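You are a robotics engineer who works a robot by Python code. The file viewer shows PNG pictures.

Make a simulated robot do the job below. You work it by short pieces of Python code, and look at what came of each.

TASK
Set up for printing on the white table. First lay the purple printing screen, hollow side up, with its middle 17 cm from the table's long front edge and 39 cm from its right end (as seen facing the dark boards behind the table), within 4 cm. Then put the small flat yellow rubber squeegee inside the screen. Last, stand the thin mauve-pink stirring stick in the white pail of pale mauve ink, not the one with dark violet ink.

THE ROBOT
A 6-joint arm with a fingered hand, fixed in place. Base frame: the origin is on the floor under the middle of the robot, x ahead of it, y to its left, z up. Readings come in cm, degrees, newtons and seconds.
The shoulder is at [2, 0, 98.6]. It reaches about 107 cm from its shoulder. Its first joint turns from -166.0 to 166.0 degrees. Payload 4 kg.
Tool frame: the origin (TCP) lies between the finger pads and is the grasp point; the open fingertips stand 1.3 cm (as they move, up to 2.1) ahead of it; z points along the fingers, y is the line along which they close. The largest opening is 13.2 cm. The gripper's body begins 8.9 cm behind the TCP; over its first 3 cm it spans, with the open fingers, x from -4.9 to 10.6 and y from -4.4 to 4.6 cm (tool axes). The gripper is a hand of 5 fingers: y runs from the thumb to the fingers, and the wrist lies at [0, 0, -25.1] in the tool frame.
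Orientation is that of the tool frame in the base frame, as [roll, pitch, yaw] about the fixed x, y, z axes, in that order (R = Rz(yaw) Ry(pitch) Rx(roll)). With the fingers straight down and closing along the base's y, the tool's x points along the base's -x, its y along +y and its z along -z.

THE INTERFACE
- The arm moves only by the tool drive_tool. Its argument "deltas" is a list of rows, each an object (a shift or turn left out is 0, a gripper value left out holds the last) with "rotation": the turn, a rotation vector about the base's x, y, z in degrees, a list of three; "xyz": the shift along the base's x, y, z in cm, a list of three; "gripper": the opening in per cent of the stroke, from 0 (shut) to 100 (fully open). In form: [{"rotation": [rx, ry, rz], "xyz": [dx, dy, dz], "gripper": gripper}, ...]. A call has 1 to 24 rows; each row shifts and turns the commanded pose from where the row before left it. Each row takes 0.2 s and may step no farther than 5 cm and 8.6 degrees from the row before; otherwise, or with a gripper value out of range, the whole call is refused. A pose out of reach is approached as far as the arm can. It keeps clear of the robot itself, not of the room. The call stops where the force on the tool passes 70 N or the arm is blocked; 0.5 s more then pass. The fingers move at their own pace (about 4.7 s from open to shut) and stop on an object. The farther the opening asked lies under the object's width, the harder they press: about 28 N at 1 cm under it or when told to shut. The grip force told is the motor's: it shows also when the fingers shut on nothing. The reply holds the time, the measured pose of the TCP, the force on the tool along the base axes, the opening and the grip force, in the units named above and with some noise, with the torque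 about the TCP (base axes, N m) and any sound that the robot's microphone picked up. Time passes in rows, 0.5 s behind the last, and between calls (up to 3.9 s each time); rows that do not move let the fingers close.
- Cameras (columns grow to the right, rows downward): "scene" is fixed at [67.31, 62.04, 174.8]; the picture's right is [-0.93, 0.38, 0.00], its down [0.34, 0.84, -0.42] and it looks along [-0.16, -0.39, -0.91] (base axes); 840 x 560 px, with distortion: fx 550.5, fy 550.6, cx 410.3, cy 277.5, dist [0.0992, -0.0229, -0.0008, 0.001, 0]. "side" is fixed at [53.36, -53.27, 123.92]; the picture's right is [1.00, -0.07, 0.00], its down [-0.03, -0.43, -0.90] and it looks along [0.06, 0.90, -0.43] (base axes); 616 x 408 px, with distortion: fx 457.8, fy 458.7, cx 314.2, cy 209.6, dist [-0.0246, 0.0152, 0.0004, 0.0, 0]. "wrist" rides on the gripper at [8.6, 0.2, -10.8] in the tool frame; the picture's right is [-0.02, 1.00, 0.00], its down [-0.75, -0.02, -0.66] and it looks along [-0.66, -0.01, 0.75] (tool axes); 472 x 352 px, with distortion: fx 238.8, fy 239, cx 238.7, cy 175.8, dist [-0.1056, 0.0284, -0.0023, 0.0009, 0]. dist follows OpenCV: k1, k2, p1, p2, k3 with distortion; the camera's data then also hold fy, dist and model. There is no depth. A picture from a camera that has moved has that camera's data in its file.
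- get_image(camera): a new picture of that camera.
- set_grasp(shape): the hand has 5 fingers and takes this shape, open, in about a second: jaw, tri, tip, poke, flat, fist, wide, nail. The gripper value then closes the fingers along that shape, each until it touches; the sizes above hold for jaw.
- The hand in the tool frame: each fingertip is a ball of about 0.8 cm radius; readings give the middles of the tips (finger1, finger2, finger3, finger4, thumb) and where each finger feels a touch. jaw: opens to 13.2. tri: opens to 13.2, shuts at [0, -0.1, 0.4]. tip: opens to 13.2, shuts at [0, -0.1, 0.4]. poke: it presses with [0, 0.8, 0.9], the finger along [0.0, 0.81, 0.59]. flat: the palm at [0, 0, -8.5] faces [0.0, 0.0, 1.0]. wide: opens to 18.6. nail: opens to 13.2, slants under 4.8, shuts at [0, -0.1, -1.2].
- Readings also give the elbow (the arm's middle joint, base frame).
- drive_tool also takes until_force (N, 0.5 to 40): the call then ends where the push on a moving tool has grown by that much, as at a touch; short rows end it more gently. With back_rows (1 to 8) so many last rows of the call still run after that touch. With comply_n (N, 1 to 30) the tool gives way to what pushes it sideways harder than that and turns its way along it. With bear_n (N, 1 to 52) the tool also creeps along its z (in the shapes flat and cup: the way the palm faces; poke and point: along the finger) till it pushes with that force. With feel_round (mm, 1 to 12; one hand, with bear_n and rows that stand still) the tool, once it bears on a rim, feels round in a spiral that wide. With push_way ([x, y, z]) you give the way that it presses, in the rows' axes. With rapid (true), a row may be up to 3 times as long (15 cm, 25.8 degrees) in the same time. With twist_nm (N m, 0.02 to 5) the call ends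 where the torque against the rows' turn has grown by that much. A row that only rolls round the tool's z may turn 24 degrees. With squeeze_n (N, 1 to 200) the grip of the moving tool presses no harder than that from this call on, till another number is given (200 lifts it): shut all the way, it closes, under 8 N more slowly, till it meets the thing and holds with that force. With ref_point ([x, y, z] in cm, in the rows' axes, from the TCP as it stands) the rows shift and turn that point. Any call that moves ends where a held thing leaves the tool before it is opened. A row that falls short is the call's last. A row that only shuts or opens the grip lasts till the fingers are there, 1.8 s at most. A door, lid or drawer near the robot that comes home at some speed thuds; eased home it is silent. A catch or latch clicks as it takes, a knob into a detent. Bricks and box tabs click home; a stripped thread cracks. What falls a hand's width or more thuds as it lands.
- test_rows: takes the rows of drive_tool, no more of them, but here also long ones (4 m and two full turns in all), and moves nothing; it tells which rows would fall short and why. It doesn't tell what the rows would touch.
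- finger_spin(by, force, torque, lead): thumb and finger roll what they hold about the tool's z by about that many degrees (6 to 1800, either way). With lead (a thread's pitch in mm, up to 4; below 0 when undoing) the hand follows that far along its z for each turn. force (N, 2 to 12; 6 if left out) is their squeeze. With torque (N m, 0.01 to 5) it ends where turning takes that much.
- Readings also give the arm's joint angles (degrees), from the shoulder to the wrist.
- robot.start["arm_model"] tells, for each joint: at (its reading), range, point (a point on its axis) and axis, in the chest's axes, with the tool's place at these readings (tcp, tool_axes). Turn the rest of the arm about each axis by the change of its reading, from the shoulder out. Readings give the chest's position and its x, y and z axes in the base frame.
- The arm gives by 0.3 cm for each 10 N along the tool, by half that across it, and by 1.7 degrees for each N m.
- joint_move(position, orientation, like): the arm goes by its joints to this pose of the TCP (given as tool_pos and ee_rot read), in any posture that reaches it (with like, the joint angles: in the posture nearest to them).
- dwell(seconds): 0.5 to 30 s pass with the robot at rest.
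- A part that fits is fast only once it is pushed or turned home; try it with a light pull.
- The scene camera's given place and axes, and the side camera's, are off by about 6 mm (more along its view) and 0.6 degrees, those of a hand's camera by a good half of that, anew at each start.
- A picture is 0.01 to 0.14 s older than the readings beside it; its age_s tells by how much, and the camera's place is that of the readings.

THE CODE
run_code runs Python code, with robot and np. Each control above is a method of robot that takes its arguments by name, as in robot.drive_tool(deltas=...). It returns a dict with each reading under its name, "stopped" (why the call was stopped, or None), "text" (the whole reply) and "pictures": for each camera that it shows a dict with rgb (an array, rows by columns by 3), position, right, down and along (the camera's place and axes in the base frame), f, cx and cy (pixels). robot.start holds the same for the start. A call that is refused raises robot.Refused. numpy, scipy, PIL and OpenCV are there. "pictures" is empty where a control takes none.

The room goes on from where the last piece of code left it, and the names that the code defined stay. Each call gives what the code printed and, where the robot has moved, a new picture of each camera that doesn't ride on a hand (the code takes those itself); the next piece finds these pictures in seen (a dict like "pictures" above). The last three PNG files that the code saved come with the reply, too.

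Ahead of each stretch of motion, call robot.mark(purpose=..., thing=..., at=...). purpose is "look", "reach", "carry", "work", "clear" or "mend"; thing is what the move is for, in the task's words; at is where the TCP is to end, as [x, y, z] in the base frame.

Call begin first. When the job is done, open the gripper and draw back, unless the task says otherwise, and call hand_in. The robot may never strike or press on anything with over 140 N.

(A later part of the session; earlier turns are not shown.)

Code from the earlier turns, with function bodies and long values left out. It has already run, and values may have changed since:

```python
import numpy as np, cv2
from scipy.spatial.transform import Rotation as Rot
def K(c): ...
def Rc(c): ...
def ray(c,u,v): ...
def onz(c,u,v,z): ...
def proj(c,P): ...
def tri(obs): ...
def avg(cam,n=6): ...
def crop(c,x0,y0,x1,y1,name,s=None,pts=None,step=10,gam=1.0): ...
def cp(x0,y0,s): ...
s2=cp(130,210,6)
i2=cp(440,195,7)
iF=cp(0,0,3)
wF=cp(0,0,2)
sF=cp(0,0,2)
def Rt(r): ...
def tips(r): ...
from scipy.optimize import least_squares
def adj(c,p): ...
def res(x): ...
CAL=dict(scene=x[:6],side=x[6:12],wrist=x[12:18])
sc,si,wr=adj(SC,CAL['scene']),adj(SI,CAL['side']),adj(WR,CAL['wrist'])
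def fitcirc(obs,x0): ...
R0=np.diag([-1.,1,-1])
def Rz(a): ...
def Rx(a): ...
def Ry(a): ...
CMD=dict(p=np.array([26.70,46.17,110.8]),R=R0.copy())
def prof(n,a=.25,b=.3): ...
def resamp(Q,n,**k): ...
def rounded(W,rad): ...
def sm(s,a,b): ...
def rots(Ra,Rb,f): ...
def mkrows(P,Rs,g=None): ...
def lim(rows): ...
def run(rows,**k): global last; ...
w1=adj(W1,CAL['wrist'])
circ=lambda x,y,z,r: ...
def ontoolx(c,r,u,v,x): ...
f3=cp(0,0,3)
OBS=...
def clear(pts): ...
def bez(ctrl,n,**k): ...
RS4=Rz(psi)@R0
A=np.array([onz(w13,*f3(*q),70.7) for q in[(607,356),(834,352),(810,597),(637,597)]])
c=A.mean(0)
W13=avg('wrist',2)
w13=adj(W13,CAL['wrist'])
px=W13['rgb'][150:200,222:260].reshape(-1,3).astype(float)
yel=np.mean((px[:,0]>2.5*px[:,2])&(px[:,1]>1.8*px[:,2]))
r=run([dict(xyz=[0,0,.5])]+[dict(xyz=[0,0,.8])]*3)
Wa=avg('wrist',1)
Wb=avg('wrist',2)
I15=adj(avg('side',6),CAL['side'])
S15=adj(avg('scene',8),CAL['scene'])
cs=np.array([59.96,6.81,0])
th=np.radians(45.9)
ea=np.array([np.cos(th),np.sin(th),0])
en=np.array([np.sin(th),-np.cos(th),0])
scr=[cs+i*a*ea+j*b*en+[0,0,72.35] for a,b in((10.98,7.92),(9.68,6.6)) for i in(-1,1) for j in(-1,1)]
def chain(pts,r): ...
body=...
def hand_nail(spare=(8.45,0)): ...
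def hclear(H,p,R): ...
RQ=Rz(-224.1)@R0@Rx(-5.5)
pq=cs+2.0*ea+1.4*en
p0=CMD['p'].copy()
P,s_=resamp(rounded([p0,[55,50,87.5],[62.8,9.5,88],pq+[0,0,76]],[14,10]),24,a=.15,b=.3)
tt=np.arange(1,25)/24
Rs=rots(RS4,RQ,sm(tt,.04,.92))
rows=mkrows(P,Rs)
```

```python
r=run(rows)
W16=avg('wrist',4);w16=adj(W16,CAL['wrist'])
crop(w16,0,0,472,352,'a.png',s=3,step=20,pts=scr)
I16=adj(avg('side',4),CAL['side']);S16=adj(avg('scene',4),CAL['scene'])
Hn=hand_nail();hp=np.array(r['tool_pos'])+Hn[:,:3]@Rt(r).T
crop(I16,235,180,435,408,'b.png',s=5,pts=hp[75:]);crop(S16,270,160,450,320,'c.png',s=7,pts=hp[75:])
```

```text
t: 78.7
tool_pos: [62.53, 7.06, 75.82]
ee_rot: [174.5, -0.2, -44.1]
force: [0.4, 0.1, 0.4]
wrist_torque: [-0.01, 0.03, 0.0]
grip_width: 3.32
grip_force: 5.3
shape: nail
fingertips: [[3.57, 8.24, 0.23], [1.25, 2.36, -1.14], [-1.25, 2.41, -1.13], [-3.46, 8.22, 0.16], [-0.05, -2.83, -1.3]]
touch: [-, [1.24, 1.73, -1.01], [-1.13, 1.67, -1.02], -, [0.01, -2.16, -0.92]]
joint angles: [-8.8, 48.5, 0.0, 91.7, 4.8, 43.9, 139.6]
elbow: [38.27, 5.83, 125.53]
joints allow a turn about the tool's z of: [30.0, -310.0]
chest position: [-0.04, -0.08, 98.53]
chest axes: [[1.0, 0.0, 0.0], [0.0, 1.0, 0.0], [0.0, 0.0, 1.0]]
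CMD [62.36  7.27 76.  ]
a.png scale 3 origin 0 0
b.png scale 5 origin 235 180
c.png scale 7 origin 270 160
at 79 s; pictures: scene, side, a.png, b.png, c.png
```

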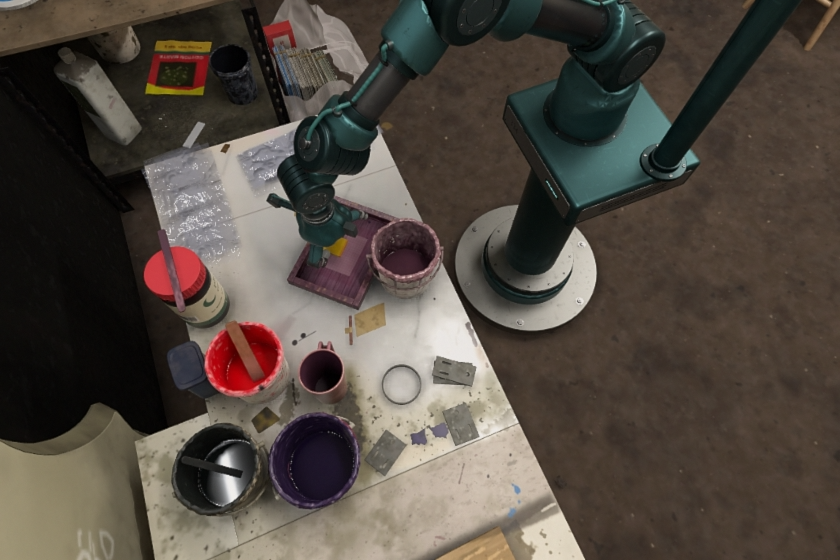

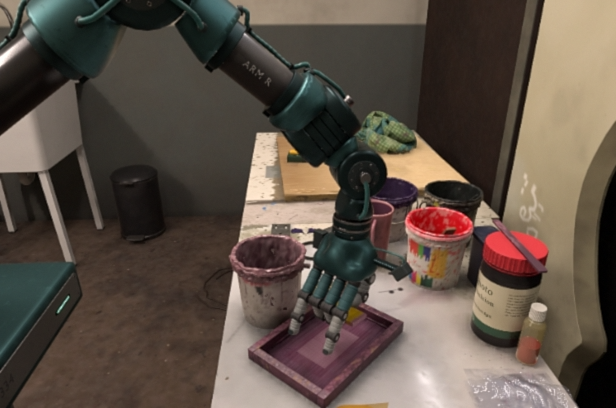

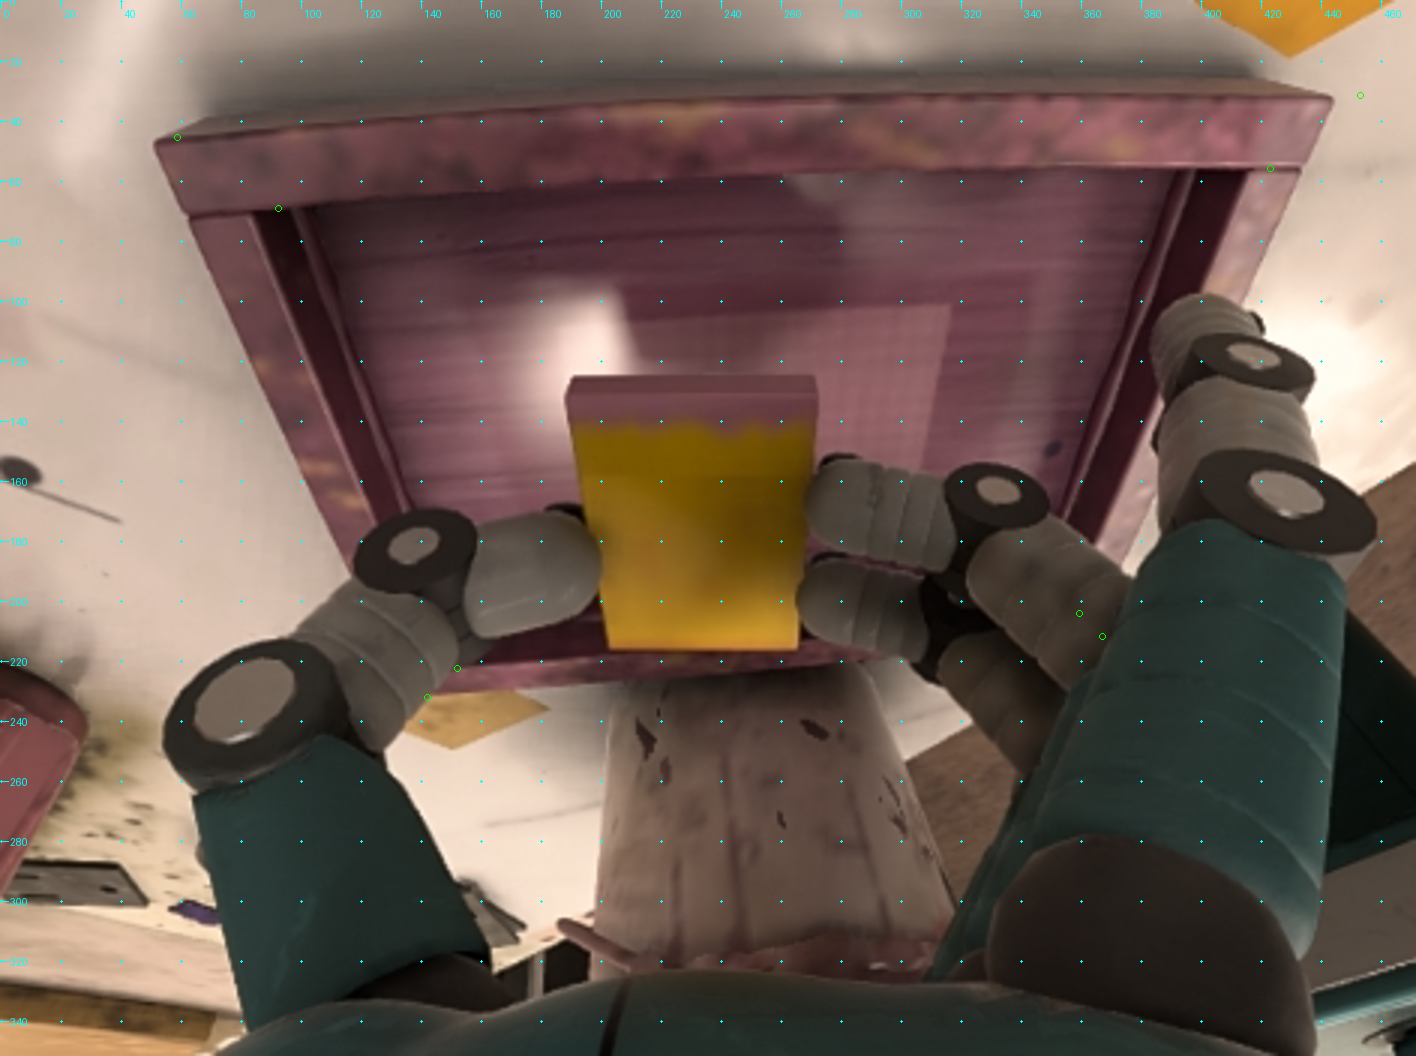

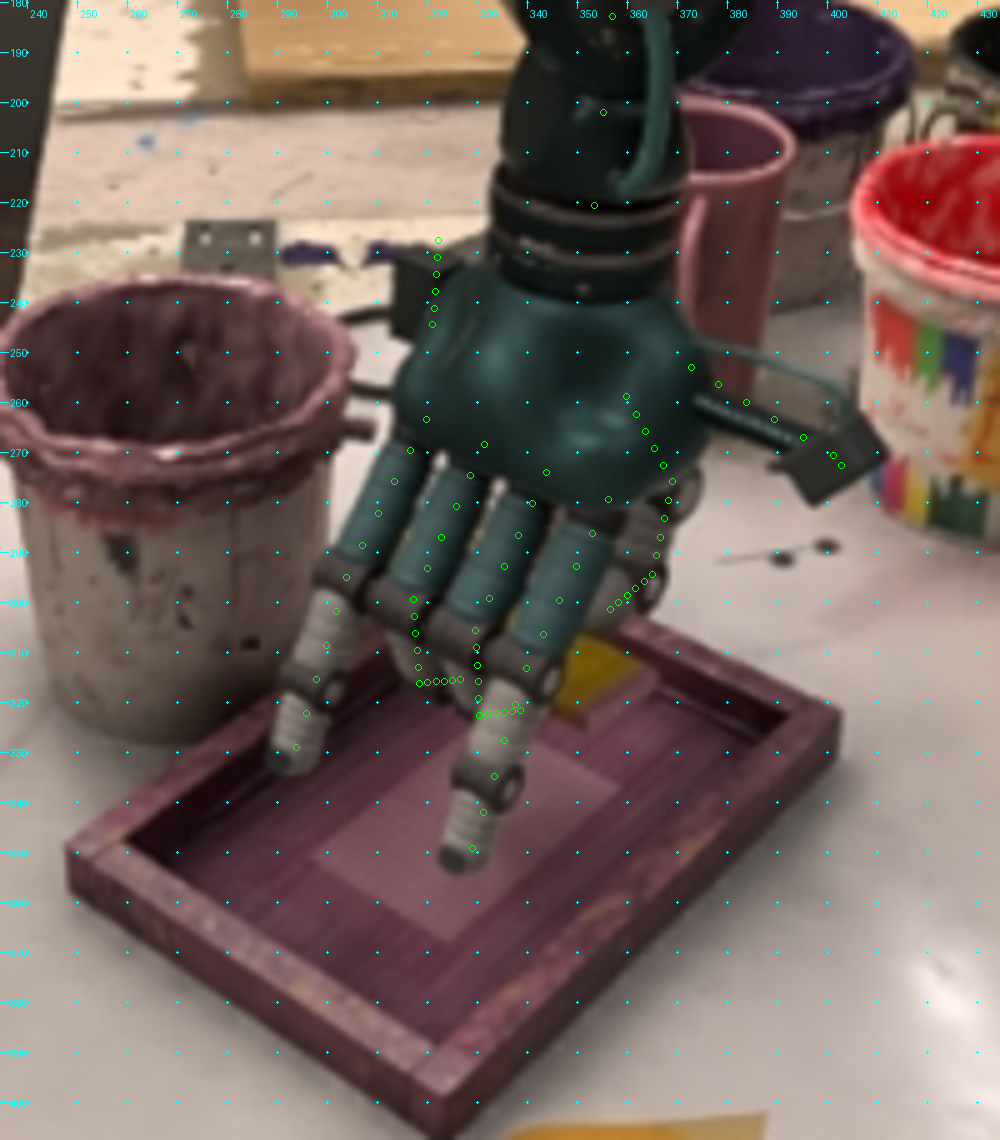

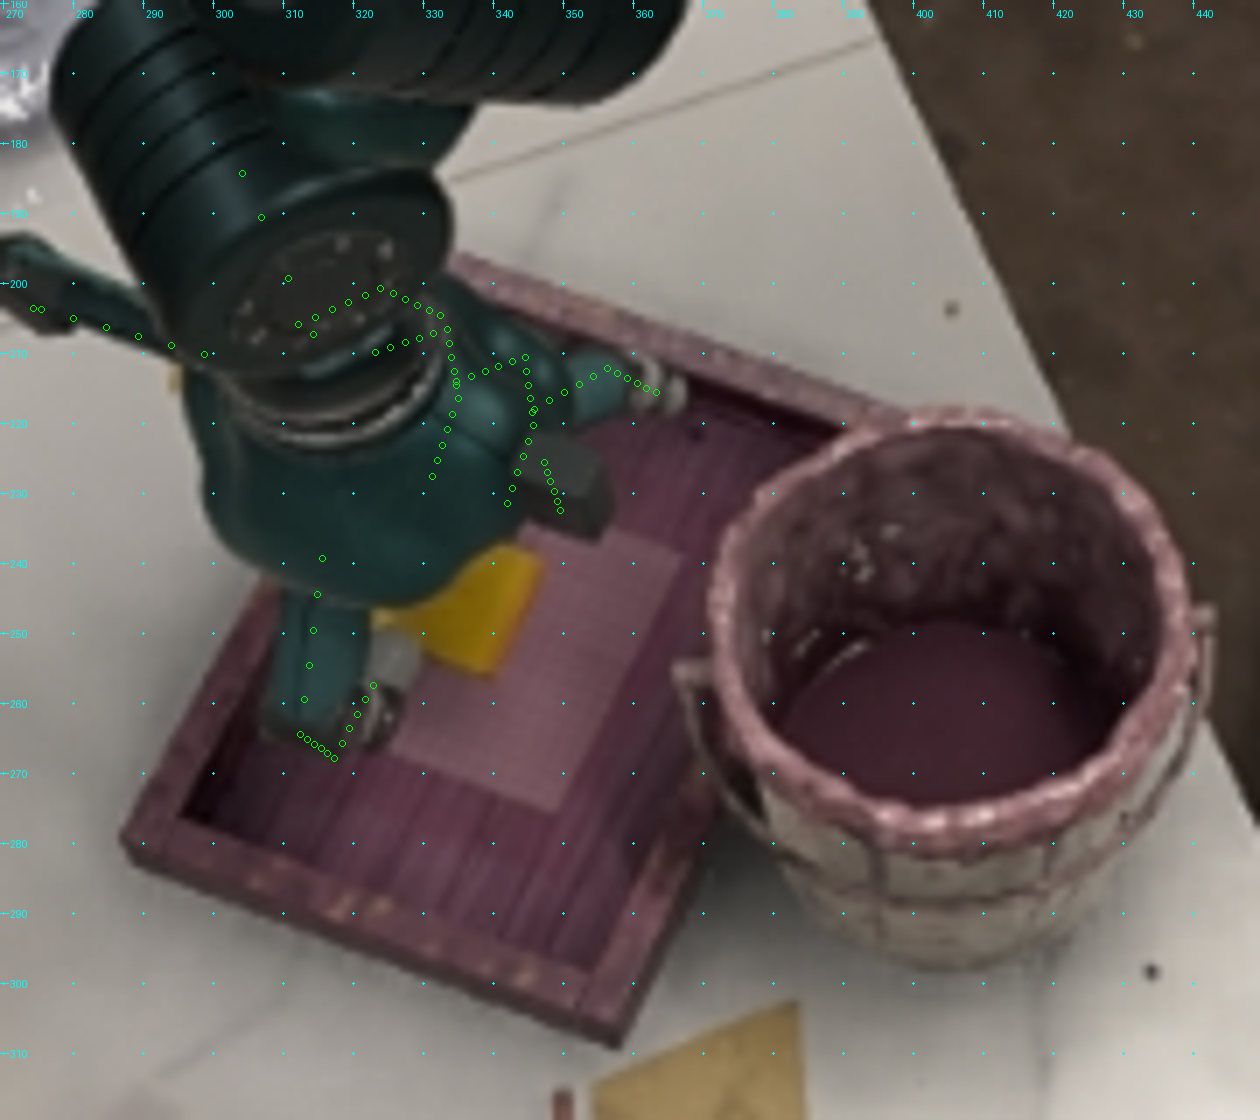

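```python
pq2=pq+.25*ea-.15*en
P,s_=resamp(rounded([CMD['p'],pq2+[0,0,71.3]],1),7,b=.5)
r=run(mkrows(P,[RQ]*7))
if not r['stopped'] and np.linalg.norm(r['force'])<2.5:
    r=run([dict(xyz=[0,0,-.18])]*7,until_force=2.5)
W17=avg('wrist',3);w17=adj(W17,CAL['wrist'])
crop(w17,0,0,472,352,'a.png',s=3,step=20,pts=scr)
crop(adj(avg('side',4),CAL['side']),235,200,435,408,'b.png',s=5)
```

```text
t: 80.5
tool_pos: [62.39, 7.68, 71.17]
ee_rot: [174.6, -0.2, -44.0]
force: [-0.4, -0.3, -0.7]
wrist_torque: [-0.03, 0.02, -0.01]
grip_width: 3.32
grip_force: 4.5
shape: nail
fingertips: [[3.57, 8.24, 0.23], [1.25, 2.36, -1.14], [-1.25, 2.41, -1.13], [-3.46, 8.22, 0.16], [-0.05, -2.83, -1.3]]
touch: [-, [1.23, 1.71, -1.01], [-1.18, 1.76, -0.96], -, [0.01, -2.16, -0.85]]
joint angles: [-9.1, 52.7, 0.0, 91.7, 4.5, 39.7, 140.4]
elbow: [40.21, 6.14, 122.92]
joints allow a turn about the tool's z of: [30.0, -310.0]
chest position: [-0.04, -0.08, 98.53]
chest axes: [[1.0, 0.0, 0.0], [0.0, 1.0, 0.0], [0.0, 0.0, 1.0]]
CMD [62.42  7.56 71.3 ]
t: 82.5
tool_pos: [62.47, 7.51, 70.21]
ee_rot: [174.3, -0.2, -44.0]
force: [-0.6, 0.7, 1.1]
wrist_torque: [-0.08, 0.09, -0.01]
grip_width: 3.31
grip_force: 5.1
shape: nail
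fingertips: [[3.43, 8.31, 0.19], [1.25, 2.36, -1.14], [-1.25, 2.41, -1.13], [-3.46, 8.35, 0.27], [-0.05, -2.83, -1.3]]
touch: [[3.54, 8.19, 0.87], [1.23, 1.8, -1.0], [-1.17, 1.73, -1.02], [-3.48, 8.16, 0.91], [0.02, -2.09, -0.89]]
joint angles: [-9.1, 53.7, 0.0, 91.3, 4.6, 39.3, 140.3]
elbow: [40.54, 6.15, 121.97]
joints allow a turn about the tool's z of: [30.0, -310.0]
chest position: [-0.04, -0.08, 98.53]
chest axes: [[1.0, 0.0, 0.0], [0.0, 1.0, 0.0], [0.0, 0.0, 1.0]]
stopped in row 7: the force on the tool changed by as much as was asked; the commanded pose now lies on the row's line, as far along as the tool got
CMD [62.47  7.51 70.21]
a.png scale 3 origin 0 0
b.png scale 5 origin 235 200
at 83 s; pictures: scene, side, a.png, b.png
```

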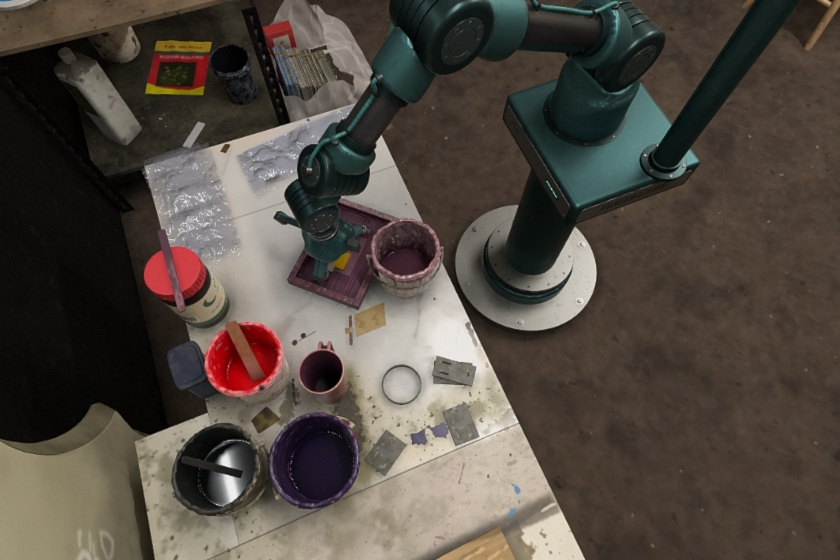

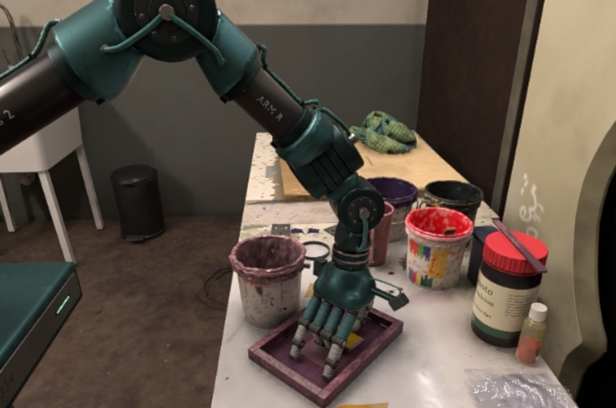

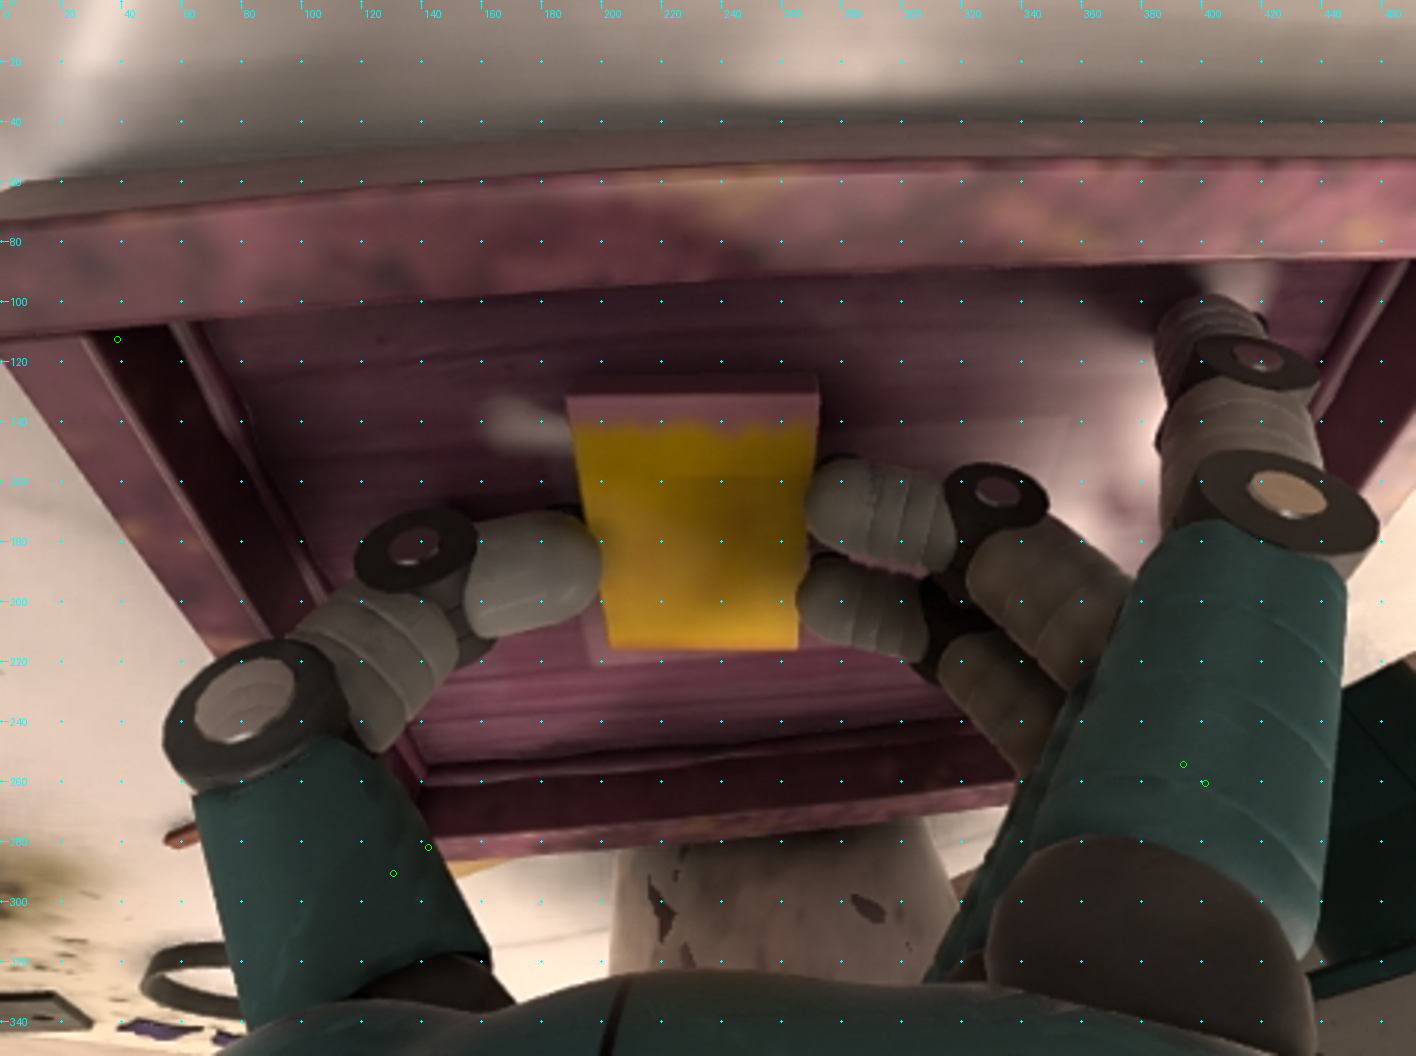

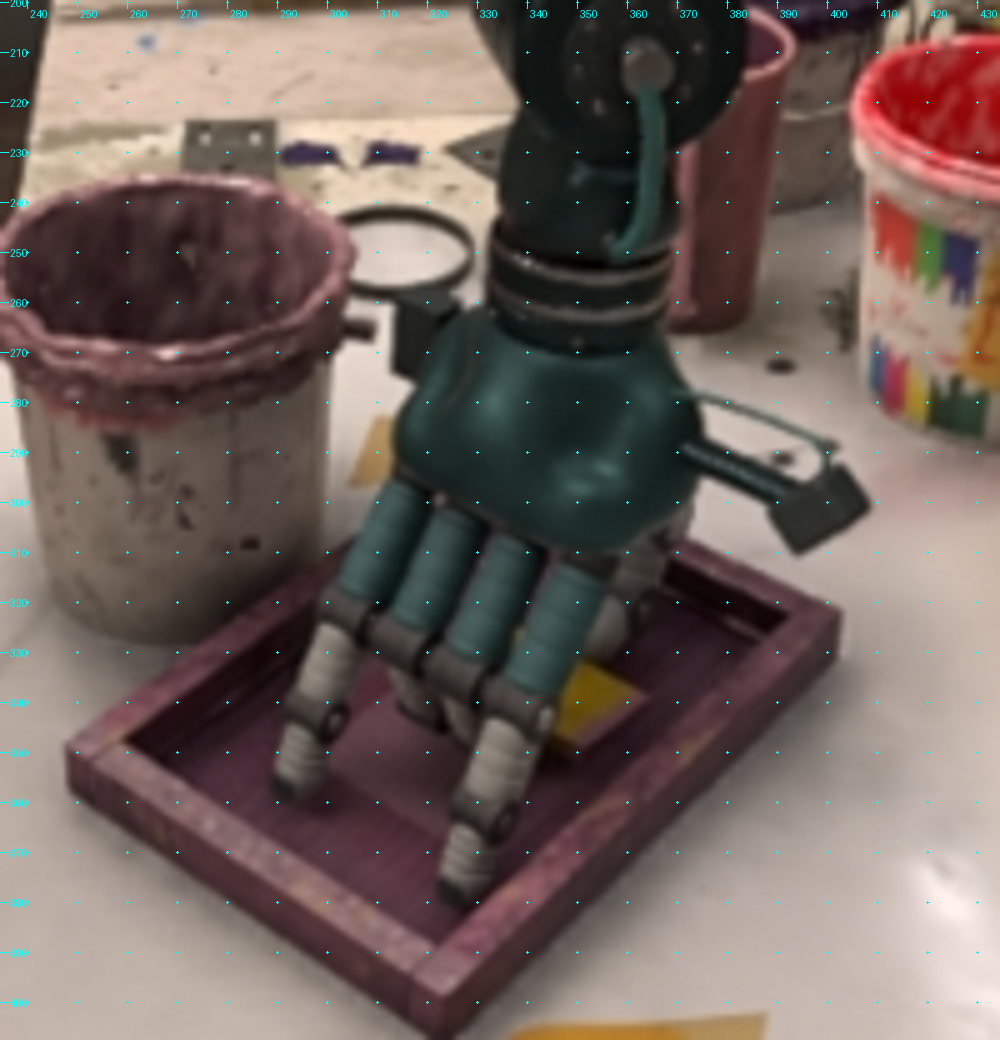

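```python
print('wood stick top',tri([(sc,*s2(607,670)),(si,*i2(72,235))]))
print('blue box',tri([(sc,*s2(345,930)),(si,*i2(330,260))]))
for yy in(0,1.2,2.5):
    o,d=ray(si,*i2(695,783));print('bottle cap',(o+d*(yy-o[1])/d[1]).round(1))
print('pale board',tri([(sc,*sF(195,805)),(si,*iF(1745,1030))]),tri([(sc,*sF(215,1085)),(wr,*wF(473,545))]))
crop(sc,0,0,300,560,'a.png',s=2,gam=.45,step=50,pts=[[x,y,z] for x in(101.5,) for y in(10,20) for z in(70,88)])
crop(si,400,0,616,408,'b.png',s=3,gam=.45,step=50,pts=[[x,y,z] for x in(101.5,) for y in(10,20) for z in(70,88)])
crop(w1,100,220,340,352,'c.png',s=5,gam=.45,step=50,pts=[[x,y,z] for x in(101.5,) for y in(10,20) for z in(70,88)])
```

```text
wood stick top (array([83.62, 19.65, 84.85]), [[0.4, 0.0], [0.3, -0.1]])
blue box (array([92.76, 23.21, 81.92]), [[1.1, 0.0], [0.9, -0.2]])
bottle cap [90.9  0.  81.6]
bottle cap [91.8  1.2 80.6]
bottle cap [92.7  2.5 79.6]
pale board (array([115.19,  15.59,  59.75]), [[10.6, 0.3], [9.6, -2.0]]) (array([112.86,  43.51,  73.62]), [[-0.6, -1.6], [0.6, -0.1]])
a.png scale 2 origin 0 0
b.png scale 3 origin 400 0
c.png scale 5 origin 100 220
at 83 s; pictures: a.png, b.png, c.png
```

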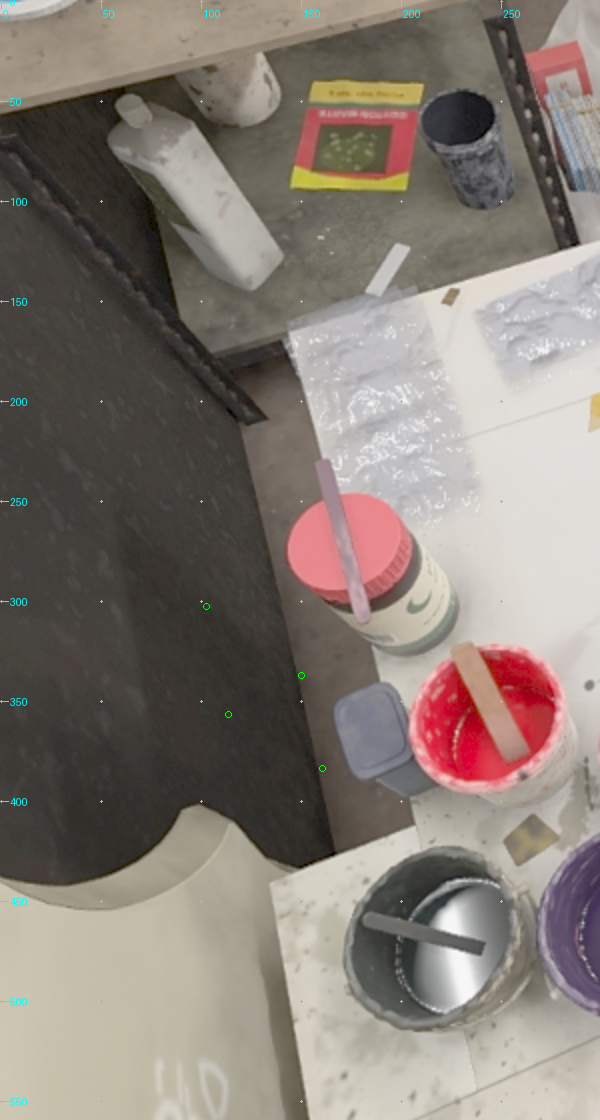

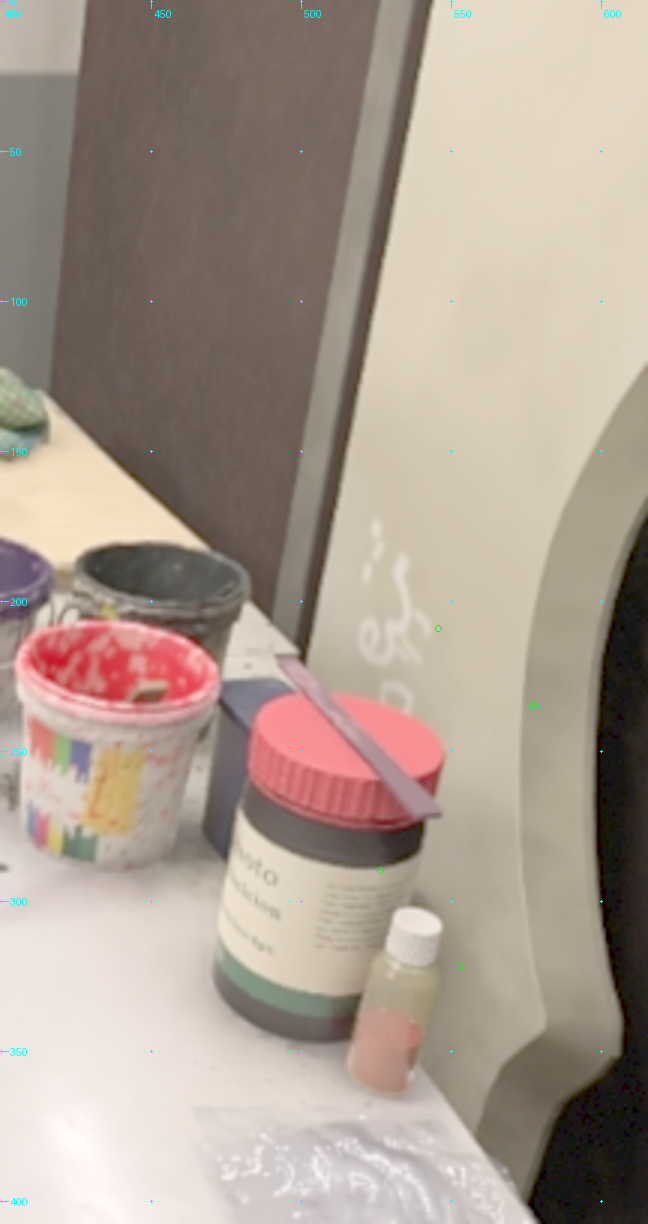

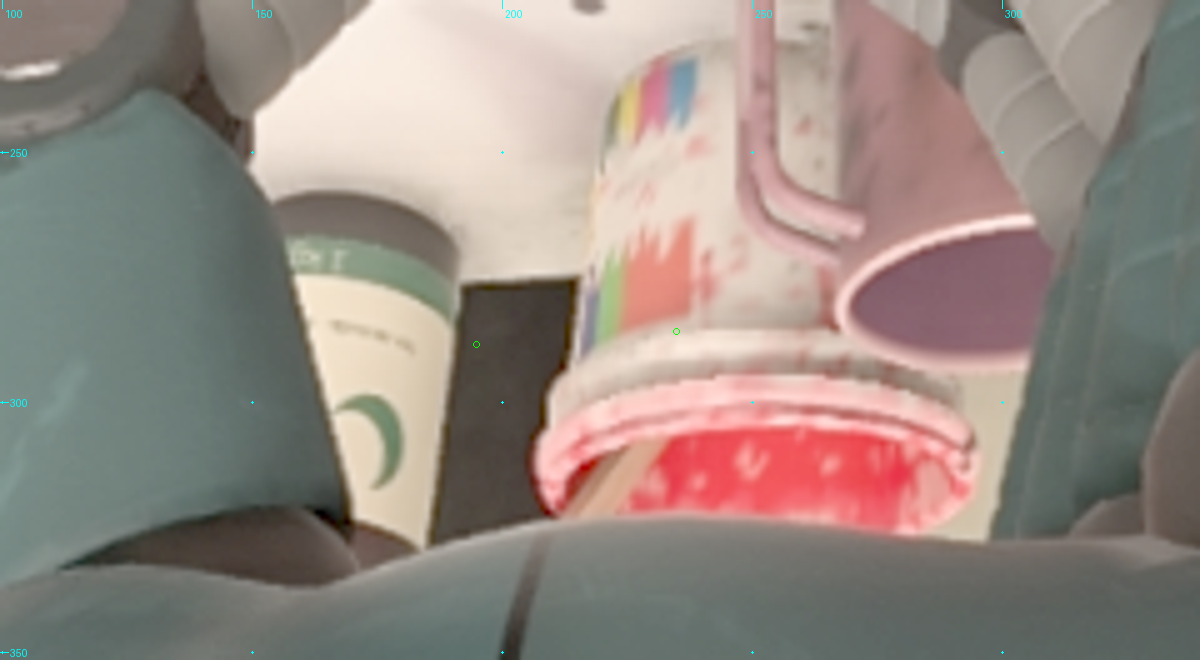

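```python
OBS['red']=(83.6,26.1,6.9,83.3);OBS['wood']=(83.6,20,1.5,85.1);OBS['blue']=(92.8,23.2,5,82)
CMD['p']=pq2+[0,0,70.25];CMD['R']=RQ
robot.mark(purpose='clear',thing='yellow rubber squeegee',at=[63.4,7.2,76.5])
p0=CMD['p'].copy()
P,s_=bez([p0,p0+[0,0,3],p0+[0,0,4.5],[63.4,7.2,76.5]],7,a=.6,b=.2)
P=np.r_[[p0]*3,P]
r=run(mkrows(P,[RQ]*10,34))
W18=avg('wrist',3);w18=adj(W18,CAL['wrist'])
crop(w18,0,0,472,352,'a.png',s=2,step=20,pts=scr)
RK=Rz(-90.3)@R0
p0=CMD['p'].copy();hv=np.array([90.05,14.7,92.0])
P,s_=bez([p0,[67,7,90],[80,12,100],[89,14.5,97],hv],22,a=.2,b=.35)
tt=np.arange(1,23)/22
Rs=rots(RQ,RK,sm(tt,.04,.98))
print([hclear(hand_nail((10.3,-1.2)),p,R) for p,R in zip(P,Rs)]);print(P.round(1))
rows=mkrows(P,Rs,[34]*8+[23]*14);print(lim(rows));print(robot.test_rows(deltas=rows)['text'])
```

```text
t: 85.8
tool_pos: [63.52, 6.95, 76.65]
ee_rot: [174.7, -0.2, -43.9]
force: [-1.0, 0.2, 0.0]
wrist_torque: [-0.03, 0.02, 0.03]
grip_width: 4.32
grip_force: 0.0
shape: nail
fingertips: [[3.53, 10.2, -1.12], [1.2, 2.96, -1.03], [-1.2, 2.96, -1.12], [-3.47, 10.24, -1.23], [0.01, -3.26, -1.31]]
joint angles: [-8.6, 48.8, 0.0, 89.3, 5.0, 46.0, 139.1]
elbow: [38.63, 5.33, 125.36]
joints allow a turn about the tool's z of: [30.0, -310.0]
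chest position: [-0.04, -0.08, 98.53]
chest axes: [[1.0, 0.0, 0.0], [0.0, 1.0, 0.0], [0.0, 0.0, 1.0]]
CMD [63.4  7.2 76.5]
a.png scale 2 origin 0 0
[('pail', 5.0), ('pail', 5.9), ('pail', 7.4), ('pail', 9.0), ('jar', 9.8), ('jar', 9.7), ('jar', 10.0), ('jar', 10.8), ('jar', 10.9), ('jar', 8.6), ('jar', 7.0), ('jar', 6.5), ('jar', 7.1), ('jar', 7.6), ('jar', 7.8), ('jar', 7.8), ('jar', 7.4), ('jar', 6.6), ('jar', 5.6), ('jar', 4.8), ('jar', 4.2), ('jar', 4.0)]
[[63.5  7.2 76.9]
 [63.8  7.2 77.9]
 [64.4  7.3 79.6]
 [65.3  7.4 81.5]
 [66.3  7.6 83.4]
 [67.4  7.9 85.2]
 [68.7  8.2 87. ]
 [70.1  8.6 88.6]
 [71.7  9.1 90.2]
 [73.3  9.6 91.6]
 [75.  10.1 92.8]
 [76.8 10.7 93.9]
 [78.8 11.3 94.9]
 [80.8 11.9 95.5]
 [82.8 12.6 95.9]
 [84.9 13.2 95.9]
 [86.7 13.8 95.5]
 [88.2 14.2 94.7]
 [89.2 14.5 93.8]
 [89.8 14.6 92.8]
 [90.  14.7 92.2]
 [90.  14.7 92. ]]
(22, np.float64(2.21), np.float64(8.08))
would fall short: row 13, 14, 15, 16, 17, 18 (row 13: the arm is stretched; short by 2.1 cm and 8.0 degrees; no clear posture reaches the last pose from here)
fingertips at the last pose, as now bent (base frame): [[100.3, 18.0, 93.2], [93.1, 15.7, 93.1], [93.1, 13.3, 93.1], [100.3, 11.0, 93.2], [86.8, 14.6, 93.3]]
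at 86 s; pictures: scene, side, a.png
```

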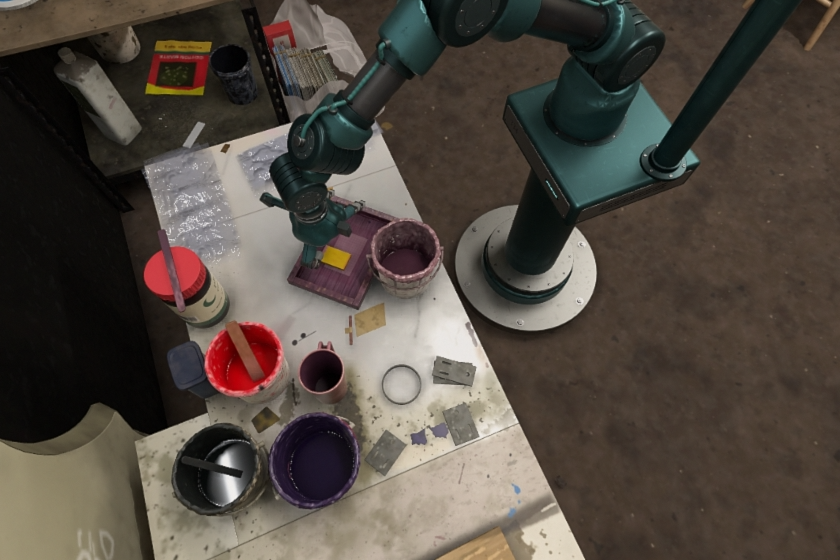

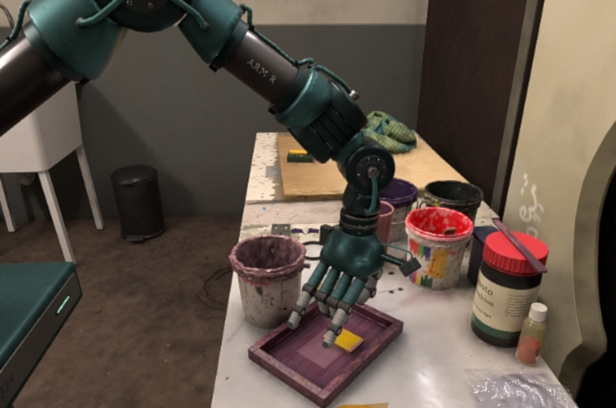

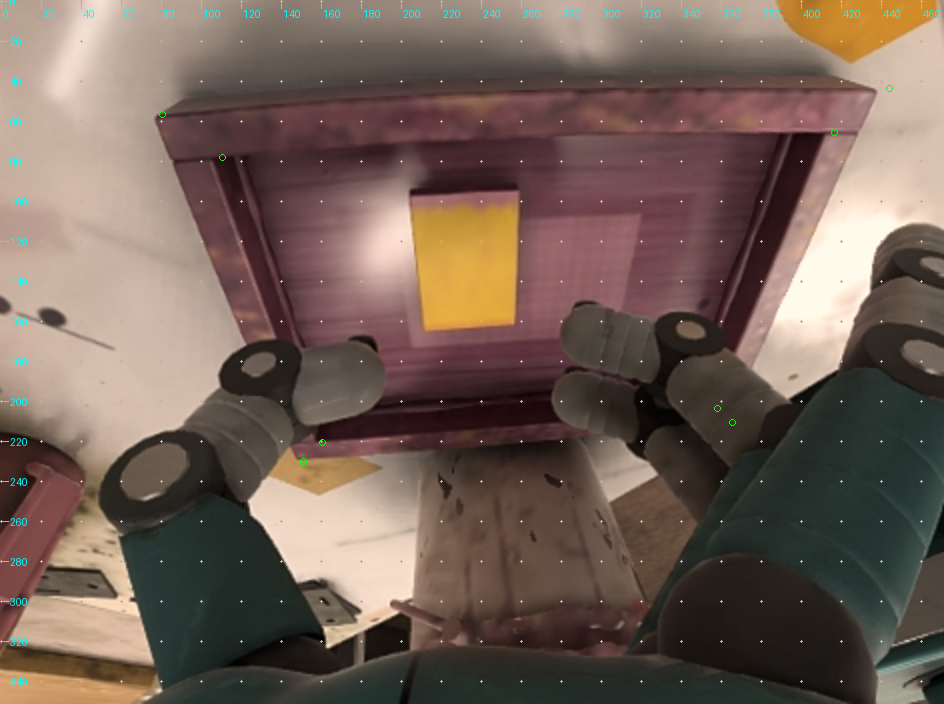

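```python
am=robot.start['arm_model'];CH=np.array([-.04,-.08,98.53])
q0=np.array(am['at']);rg=np.array(am['range'])
def fk(q):
    p=np.array(am['tcp'],float);R=np.array(am['tool_axes']).T
    for i in range(6,-1,-1):
        a=np.array(am['axis'][i],float)
        if not a.any(): continue
        M=Rot.from_rotvec(a/np.linalg.norm(a)*np.radians(q[i]-q0[i])).as_matrix();o=np.array(am['point'][i]);p=o+M@(p-o);R=M@R
    return p+CH,Rot.from_matrix(R).as_matrix()
J=[0,1,3,4,5,6]
def ik(p,R,qs):
    def f(x):
        q=np.zeros(7);q[J]=x;a,B=fk(q);return np.r_[a-p,Rot.from_matrix(B@R.T).as_rotvec(degrees=True)*.5,1e-4*(x-np.array(qs)[J])]
    s=least_squares(f,np.array(qs,float)[J]);q=np.zeros(7);q[J]=s.x;return q
qn=np.array(r['joint angles']);print(fk(qn)[0],r['tool_pos'])
def Rstick(b): 
    b=np.radians(b);return Rz(-.3)@np.array([[0,1,0],[np.cos(b),0,np.sin(b)],[np.sin(b),0,-np.cos(b)]]).T
for b in(70,80):
    for back in(0,5):
        R=Rstick(b);p=np.array([90,14.5,88.2])+(1.2-back)*R[:,2]
        print(b,back,ik(p,R,[-12,50,0,85,0,-30,0]).round(1),hclear(hand_nail((10.3,-1.2)),p,R))
def hand_shut(shape):
    if shape=='nail':
        H=body+chain([[0,-3,-9.5],[0,-5.3,-4.8],[0,-4.1,-1.6],[0,-1.6,-1.3]],1.15);zc=-1.2
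        for x in(-1.2,1.2): H=H+chain([[x,3,-9.5],[x,4.8,-5],[x,3.6,-2],[x,1.4,-1.1]],.9)
    else:
        H=body+chain([[0,-3,-9.5],[0,-4.6,-4.8],[0,-2.7,-1.9],[0,-1.6,.3]],1.15);zc=.4
        for x in((-1.2,1.2) if shape=='tri' else(-3.5,-1.2,1.2,3.5)): H=H+chain([[x,3,-9.5],[x,3.7,-4.9],[x,2.5,-1.7],[x,1.4,.5]],.9)
    if shape!='jaw':
        for x in(-3.5,3.5):
            H=H+chain([[x,3,-9.5],[x,6.3,-5.3],[x,8.2,.2]],.95)+chain([[x,6.7,-5.6],[x,10.3,-1.2]],.9)
    return np.array(H),zc
PC=np.array([50.12,16.78])
def pail_d(pts):
    rr=np.linalg.norm(pts[:,:2]-PC,axis=1);z=pts[:,2]
    def seg(a,b):
        a=np.array(a);b=np.array(b);X=np.c_[rr,z];t=np.clip((X-a)@(b-a)/((b-a)@(b-a)),0,1);return np.linalg.norm(X-a-t[:,None]*(b-a),axis=1)
    d=np.minimum(seg([5.1,70.2],[5.95,82.3])-.2,seg([6.15,80.8],[6.15,82.45])-.55)
    return np.minimum(d,np.linalg.norm(pts-[57,14.8,81],axis=1)-.7)
def Rpail(phi,al,ro): return Rz(phi)@Ry(al)@np.array([[0,0,1],[0,-1,0],[1,0,0.]]).T@Rz(ro)
import itertools
for shape in('nail','tri','jaw'):
    H,zc=hand_shut(shape);best=[]
    for al,ro,fu,fv in itertools.product((10,15,20,25,30),(-15,-10,-5,0,5,10),(-2,-1,0,1),(-2,-1,0,1,2)):
        R=Rpail(50,al,ro);foot=np.r_[PC,70.5]+Rz(50)@[fu,fv,0];p=foot-R@[-14.9,0,zc]
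        Q=np.r_[H,[[x,0,zc,.7] for x in np.linspace(-14.9,1.9,30)]]
        pts=p+Q[:,:3]@R.T
        dr=5
        for d in np.arange(5,-.01,-.1):
            if (pail_d(pts+[0,0,d])-Q[:,3]).min()<.7: break
            dr=d
        best.append((round(dr,1),al,ro,fu,fv))
    best.sort();print(shape,[tuple(map(float,b)) for b in best[:14]])
```

```text
[63.47540732  6.94123356 76.54807823] [63.52, 6.95, 76.65]
70 0 [-14.6  57.    0.   80.8  15.6 -26.3  12.2] ('jar', 0.4)
70 5 [-16.   51.3   0.   91.6  17.9 -30.8  15.1] ('jar', 2.5)
80 0 [-15.4  60.    0.   82.5  20.4 -40.2  16.3] ('jar', 0.3)
80 5 [-17.2  55.4   0.   93.5  25.1 -45.6  21.6] ('jar', 2.3)
nail [(0.5, 10.0, 0.0, -2.0, -2.0), (0.6, 10.0, -5.0, -2.0, -2.0), (0.9, 10.0, 5.0, -2.0, -2.0), (0.9, 10.0, 5.0, -2.0, -1.0), (0.9, 15.0, 0.0, -2.0, -2.0), (1.0, 10.0, 0.0, -2.0, -1.0), (1.0, 15.0, 5.0, -2.0, -1.0), (1.1, 10.0, -15.0, -2.0, 1.0), (1.1, 10.0, -15.0, -1.0, 1.0), (1.1, 10.0, 5.0, -1.0, -2.0), (1.1, 15.0, -5.0, -2.0, -2.0), (1.1, 15.0, 5.0, -2.0, -2.0), (1.2, 10.0, 5.0, -1.0, -1.0), (1.2, 10.0, 10.0, -2.0, -2.0)]
tri [(0.0, 10.0, -5.0, -2.0, -2.0), (0.0, 10.0, -5.0, -1.0, -2.0), (0.0, 10.0, 0.0, -2.0, -2.0), (0.0, 10.0, 0.0, -2.0, -1.0), (0.0, 10.0, 0.0, -1.0, -2.0), (0.0, 10.0, 0.0, -1.0, -1.0), (0.0, 15.0, -5.0, -2.0, -2.0), (0.0, 15.0, 0.0, -2.0, -2.0), (0.0, 15.0, 0.0, -2.0, -1.0), (0.0, 15.0, 0.0, -1.0, -2.0), (0.0, 15.0, 5.0, -2.0, 0.0), (0.1, 10.0, 5.0, -1.0, 0.0), (0.2, 10.0, 5.0, -2.0, 0.0), (0.2, 10.0, 5.0, 0.0, -1.0)]
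jaw [(0.3, 20.0, -5.0, -1.0, 0.0), (0.3, 20.0, 0.0, -1.0, 2.0), (0.4, 20.0, -15.0, -2.0, -2.0), (0.4, 20.0, -10.0, -2.0, -1.0), (0.4, 20.0, -5.0, -2.0, 1.0), (0.4, 25.0, -5.0, -2.0, -1.0), (0.5, 20.0, -10.0, -1.0, -2.0), (0.5, 20.0, -10.0, -1.0, -1.0), (0.5, 20.0, -5.0, -2.0, 2.0), (0.5, 20.0, -5.0, -1.0, -1.0), (0.5, 20.0, -5.0, -1.0, 1.0), (0.5, 20.0, 0.0, -1.0, 1.0), (0.5, 25.0, 0.0, -2.0, 0.0), (0.5, 25.0, 0.0, -2.0, 1.0)]
at 86 s; pictures: none, as the robot has not moved
```

```python
RK=Rstick(78);PK=np.array([90.0,14.5,88.25])-.4*RK[:,2]
pre=PK-5*RK[:,2]
qpre=ik(pre,RK,[-12,50,0,85,0,-30,0]);qm=ik(PK-13*RK[:,2]+[0,0,.5],RK,qpre);print(qpre.round(1),qm.round(1))
qc=ik(CMD['p'],CMD['R'],qn)
def hand_tri(w):
    h=w/2
    H=body+chain([[0,-3,-9.5],[0,-4.3-.45*h,-4.9],[0,-2.1-.85*h,-1.9],[0,-1-h,.3]],1.15)
    for x in(-1.2,1.2): H=H+chain([[x,3,-9.5],[x,3.5+.42*h,-4.9],[x,1.9+.85*h,-1.7],[x,.8+h,.5]],.9)
    for x in(-3.5,3.5): H=H+chain([[x,3,-9.5],[x,6.5,-5.4],[x,10.3,-1.2]],.95)
    return np.array(H)
n=24;s_=prof(n,a=.15,b=.2)
Q=[]
for s in s_:
    q=(1-s)**2*qc+2*s*(1-s)*(qm*.75+qc*.25)+s*s*qpre
    q[5]=qc[5]+(qpre[5]-qc[5])*(1-(1-s)**1.35);q[6]=qc[6]+(qpre[6]-qc[6])*s;q[4]=qc[4]+(qpre[4]-qc[4])*sm(s,.45,1)
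    Q.append(q)
PR=[fk(q) for q in Q];P=np.array([a for a,b in PR]);Rs=np.array([b for a,b in PR]);P[-1]=pre;Rs[-1]=RK
g=np.maximum(np.linspace(96,10,n),27)
print([hclear(hand_tri(min(13.2,gi*.132+1)),p,R) for p,R,gi in zip(P,Rs,g)]);print(np.c_[P,Q].round(1))
rows=mkrows(P,Rs,g);print(lim(rows));print(robot.test_rows(deltas=rows)['text'])
```

```text
[-17.6  53.    0.   96.6  24.8 -44.2  21.7] [-21.5  46.3   0.  111.7  34.3 -49.8  32.3]
[('pail', 4.5), ('pail', 4.0), ('pail', 3.4), ('pail', 2.9), ('pail', 2.7), ('lug', 2.5), ('lug', 2.4), ('lug', 2.7), ('lug', 3.0), ('mugh', 2.8), ('mugh', 2.4), ('mugh', 2.4), ('red', 1.7), ('red', 1.2), ('red', 0.8), ('red', 0.7), ('red', 0.9), ('red', 1.3), ('wood', 1.4), ('wood', 1.7), ('wood', 2.1), ('wood', 2.5), ('jar', 2.5), ('jar', 2.4)]
[[ 63.6   7.4  76.4  -9.   48.8   0.   89.6   4.8  44.9 138.3]
 [ 64.3   8.   76.   -9.5  48.7   0.   90.5   4.8  41.5 134.9]
 [ 65.4   8.9  75.6 -10.2  48.6   0.   91.8   4.8  36.4 130. ]
 [ 66.5  10.   75.3 -11.1  48.5   0.   93.1   4.8  30.9 124.4]
 [ 67.7  11.   75.1 -11.8  48.4   0.   94.3   4.8  25.4 118.8]
 [ 68.9  12.1  75.2 -12.5  48.4   0.   95.4   4.8  20.  113.1]
 [ 70.   13.1  75.3 -13.2  48.4   0.   96.4   4.8  14.7 107.5]
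 [ 71.2  14.1  75.7 -13.8  48.5   0.   97.3   4.8   9.6 101.9]
 [ 72.3  15.1  76.1 -14.4  48.5   0.   98.    4.8   4.5  96.3]
 [ 73.3  16.1  76.7 -14.9  48.6   0.   98.7   4.8  -0.4  90.6]
 [ 74.4  16.9  77.4 -15.4  48.8   0.   99.2   5.   -5.1  85. ]
 [ 75.6  17.1  78.2 -15.9  49.    0.   99.6   6.2  -9.7  79.4]
 [ 76.7  17.1  79.2 -16.2  49.2   0.   99.8   7.8 -14.2  73.8]
 [ 77.8  16.9  80.2 -16.6  49.5   0.  100.    9.6 -18.5  68.1]
 [ 78.9  16.6  81.4 -16.9  49.7   0.  100.   11.6 -22.6  62.5]
 [ 80.   16.3  82.6 -17.1  50.1   0.   99.9  13.7 -26.5  56.9]
 [ 80.9  15.9  83.9 -17.3  50.4   0.   99.7  15.9 -30.2  51.3]
 [ 81.8  15.5  85.1 -17.5  50.8   0.   99.4  18.  -33.7  45.6]
 [ 82.6  15.2  86.4 -17.6  51.3   0.   98.9  20.  -36.9  40. ]
 [ 83.3  15.   87.5 -17.6  51.7   0.   98.4  21.8 -39.7  34.4]
 [ 83.9  14.8  88.4 -17.6  52.2   0.   97.7  23.2 -42.   29.3]
 [ 84.4  14.6  89.  -17.6  52.6   0.   97.2  24.2 -43.4  25.3]
 [ 84.6  14.6  89.3 -17.6  52.9   0.   96.8  24.6 -44.1  22.6]
 [ 84.7  14.5  89.4 -17.6  53.    0.   96.6  24.8 -44.2  21.7]]
(24, np.float64(1.63), np.float64(7.87))
every row is in reach
fingertips at the last pose, as now bent (base frame): [[85.7, 17.9, 99.6], [84.3, 15.6, 92.5], [84.3, 13.2, 92.5], [85.7, 10.9, 99.6], [82.8, 14.4, 86.4]]
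at 86 s; pictures: scene, side
```

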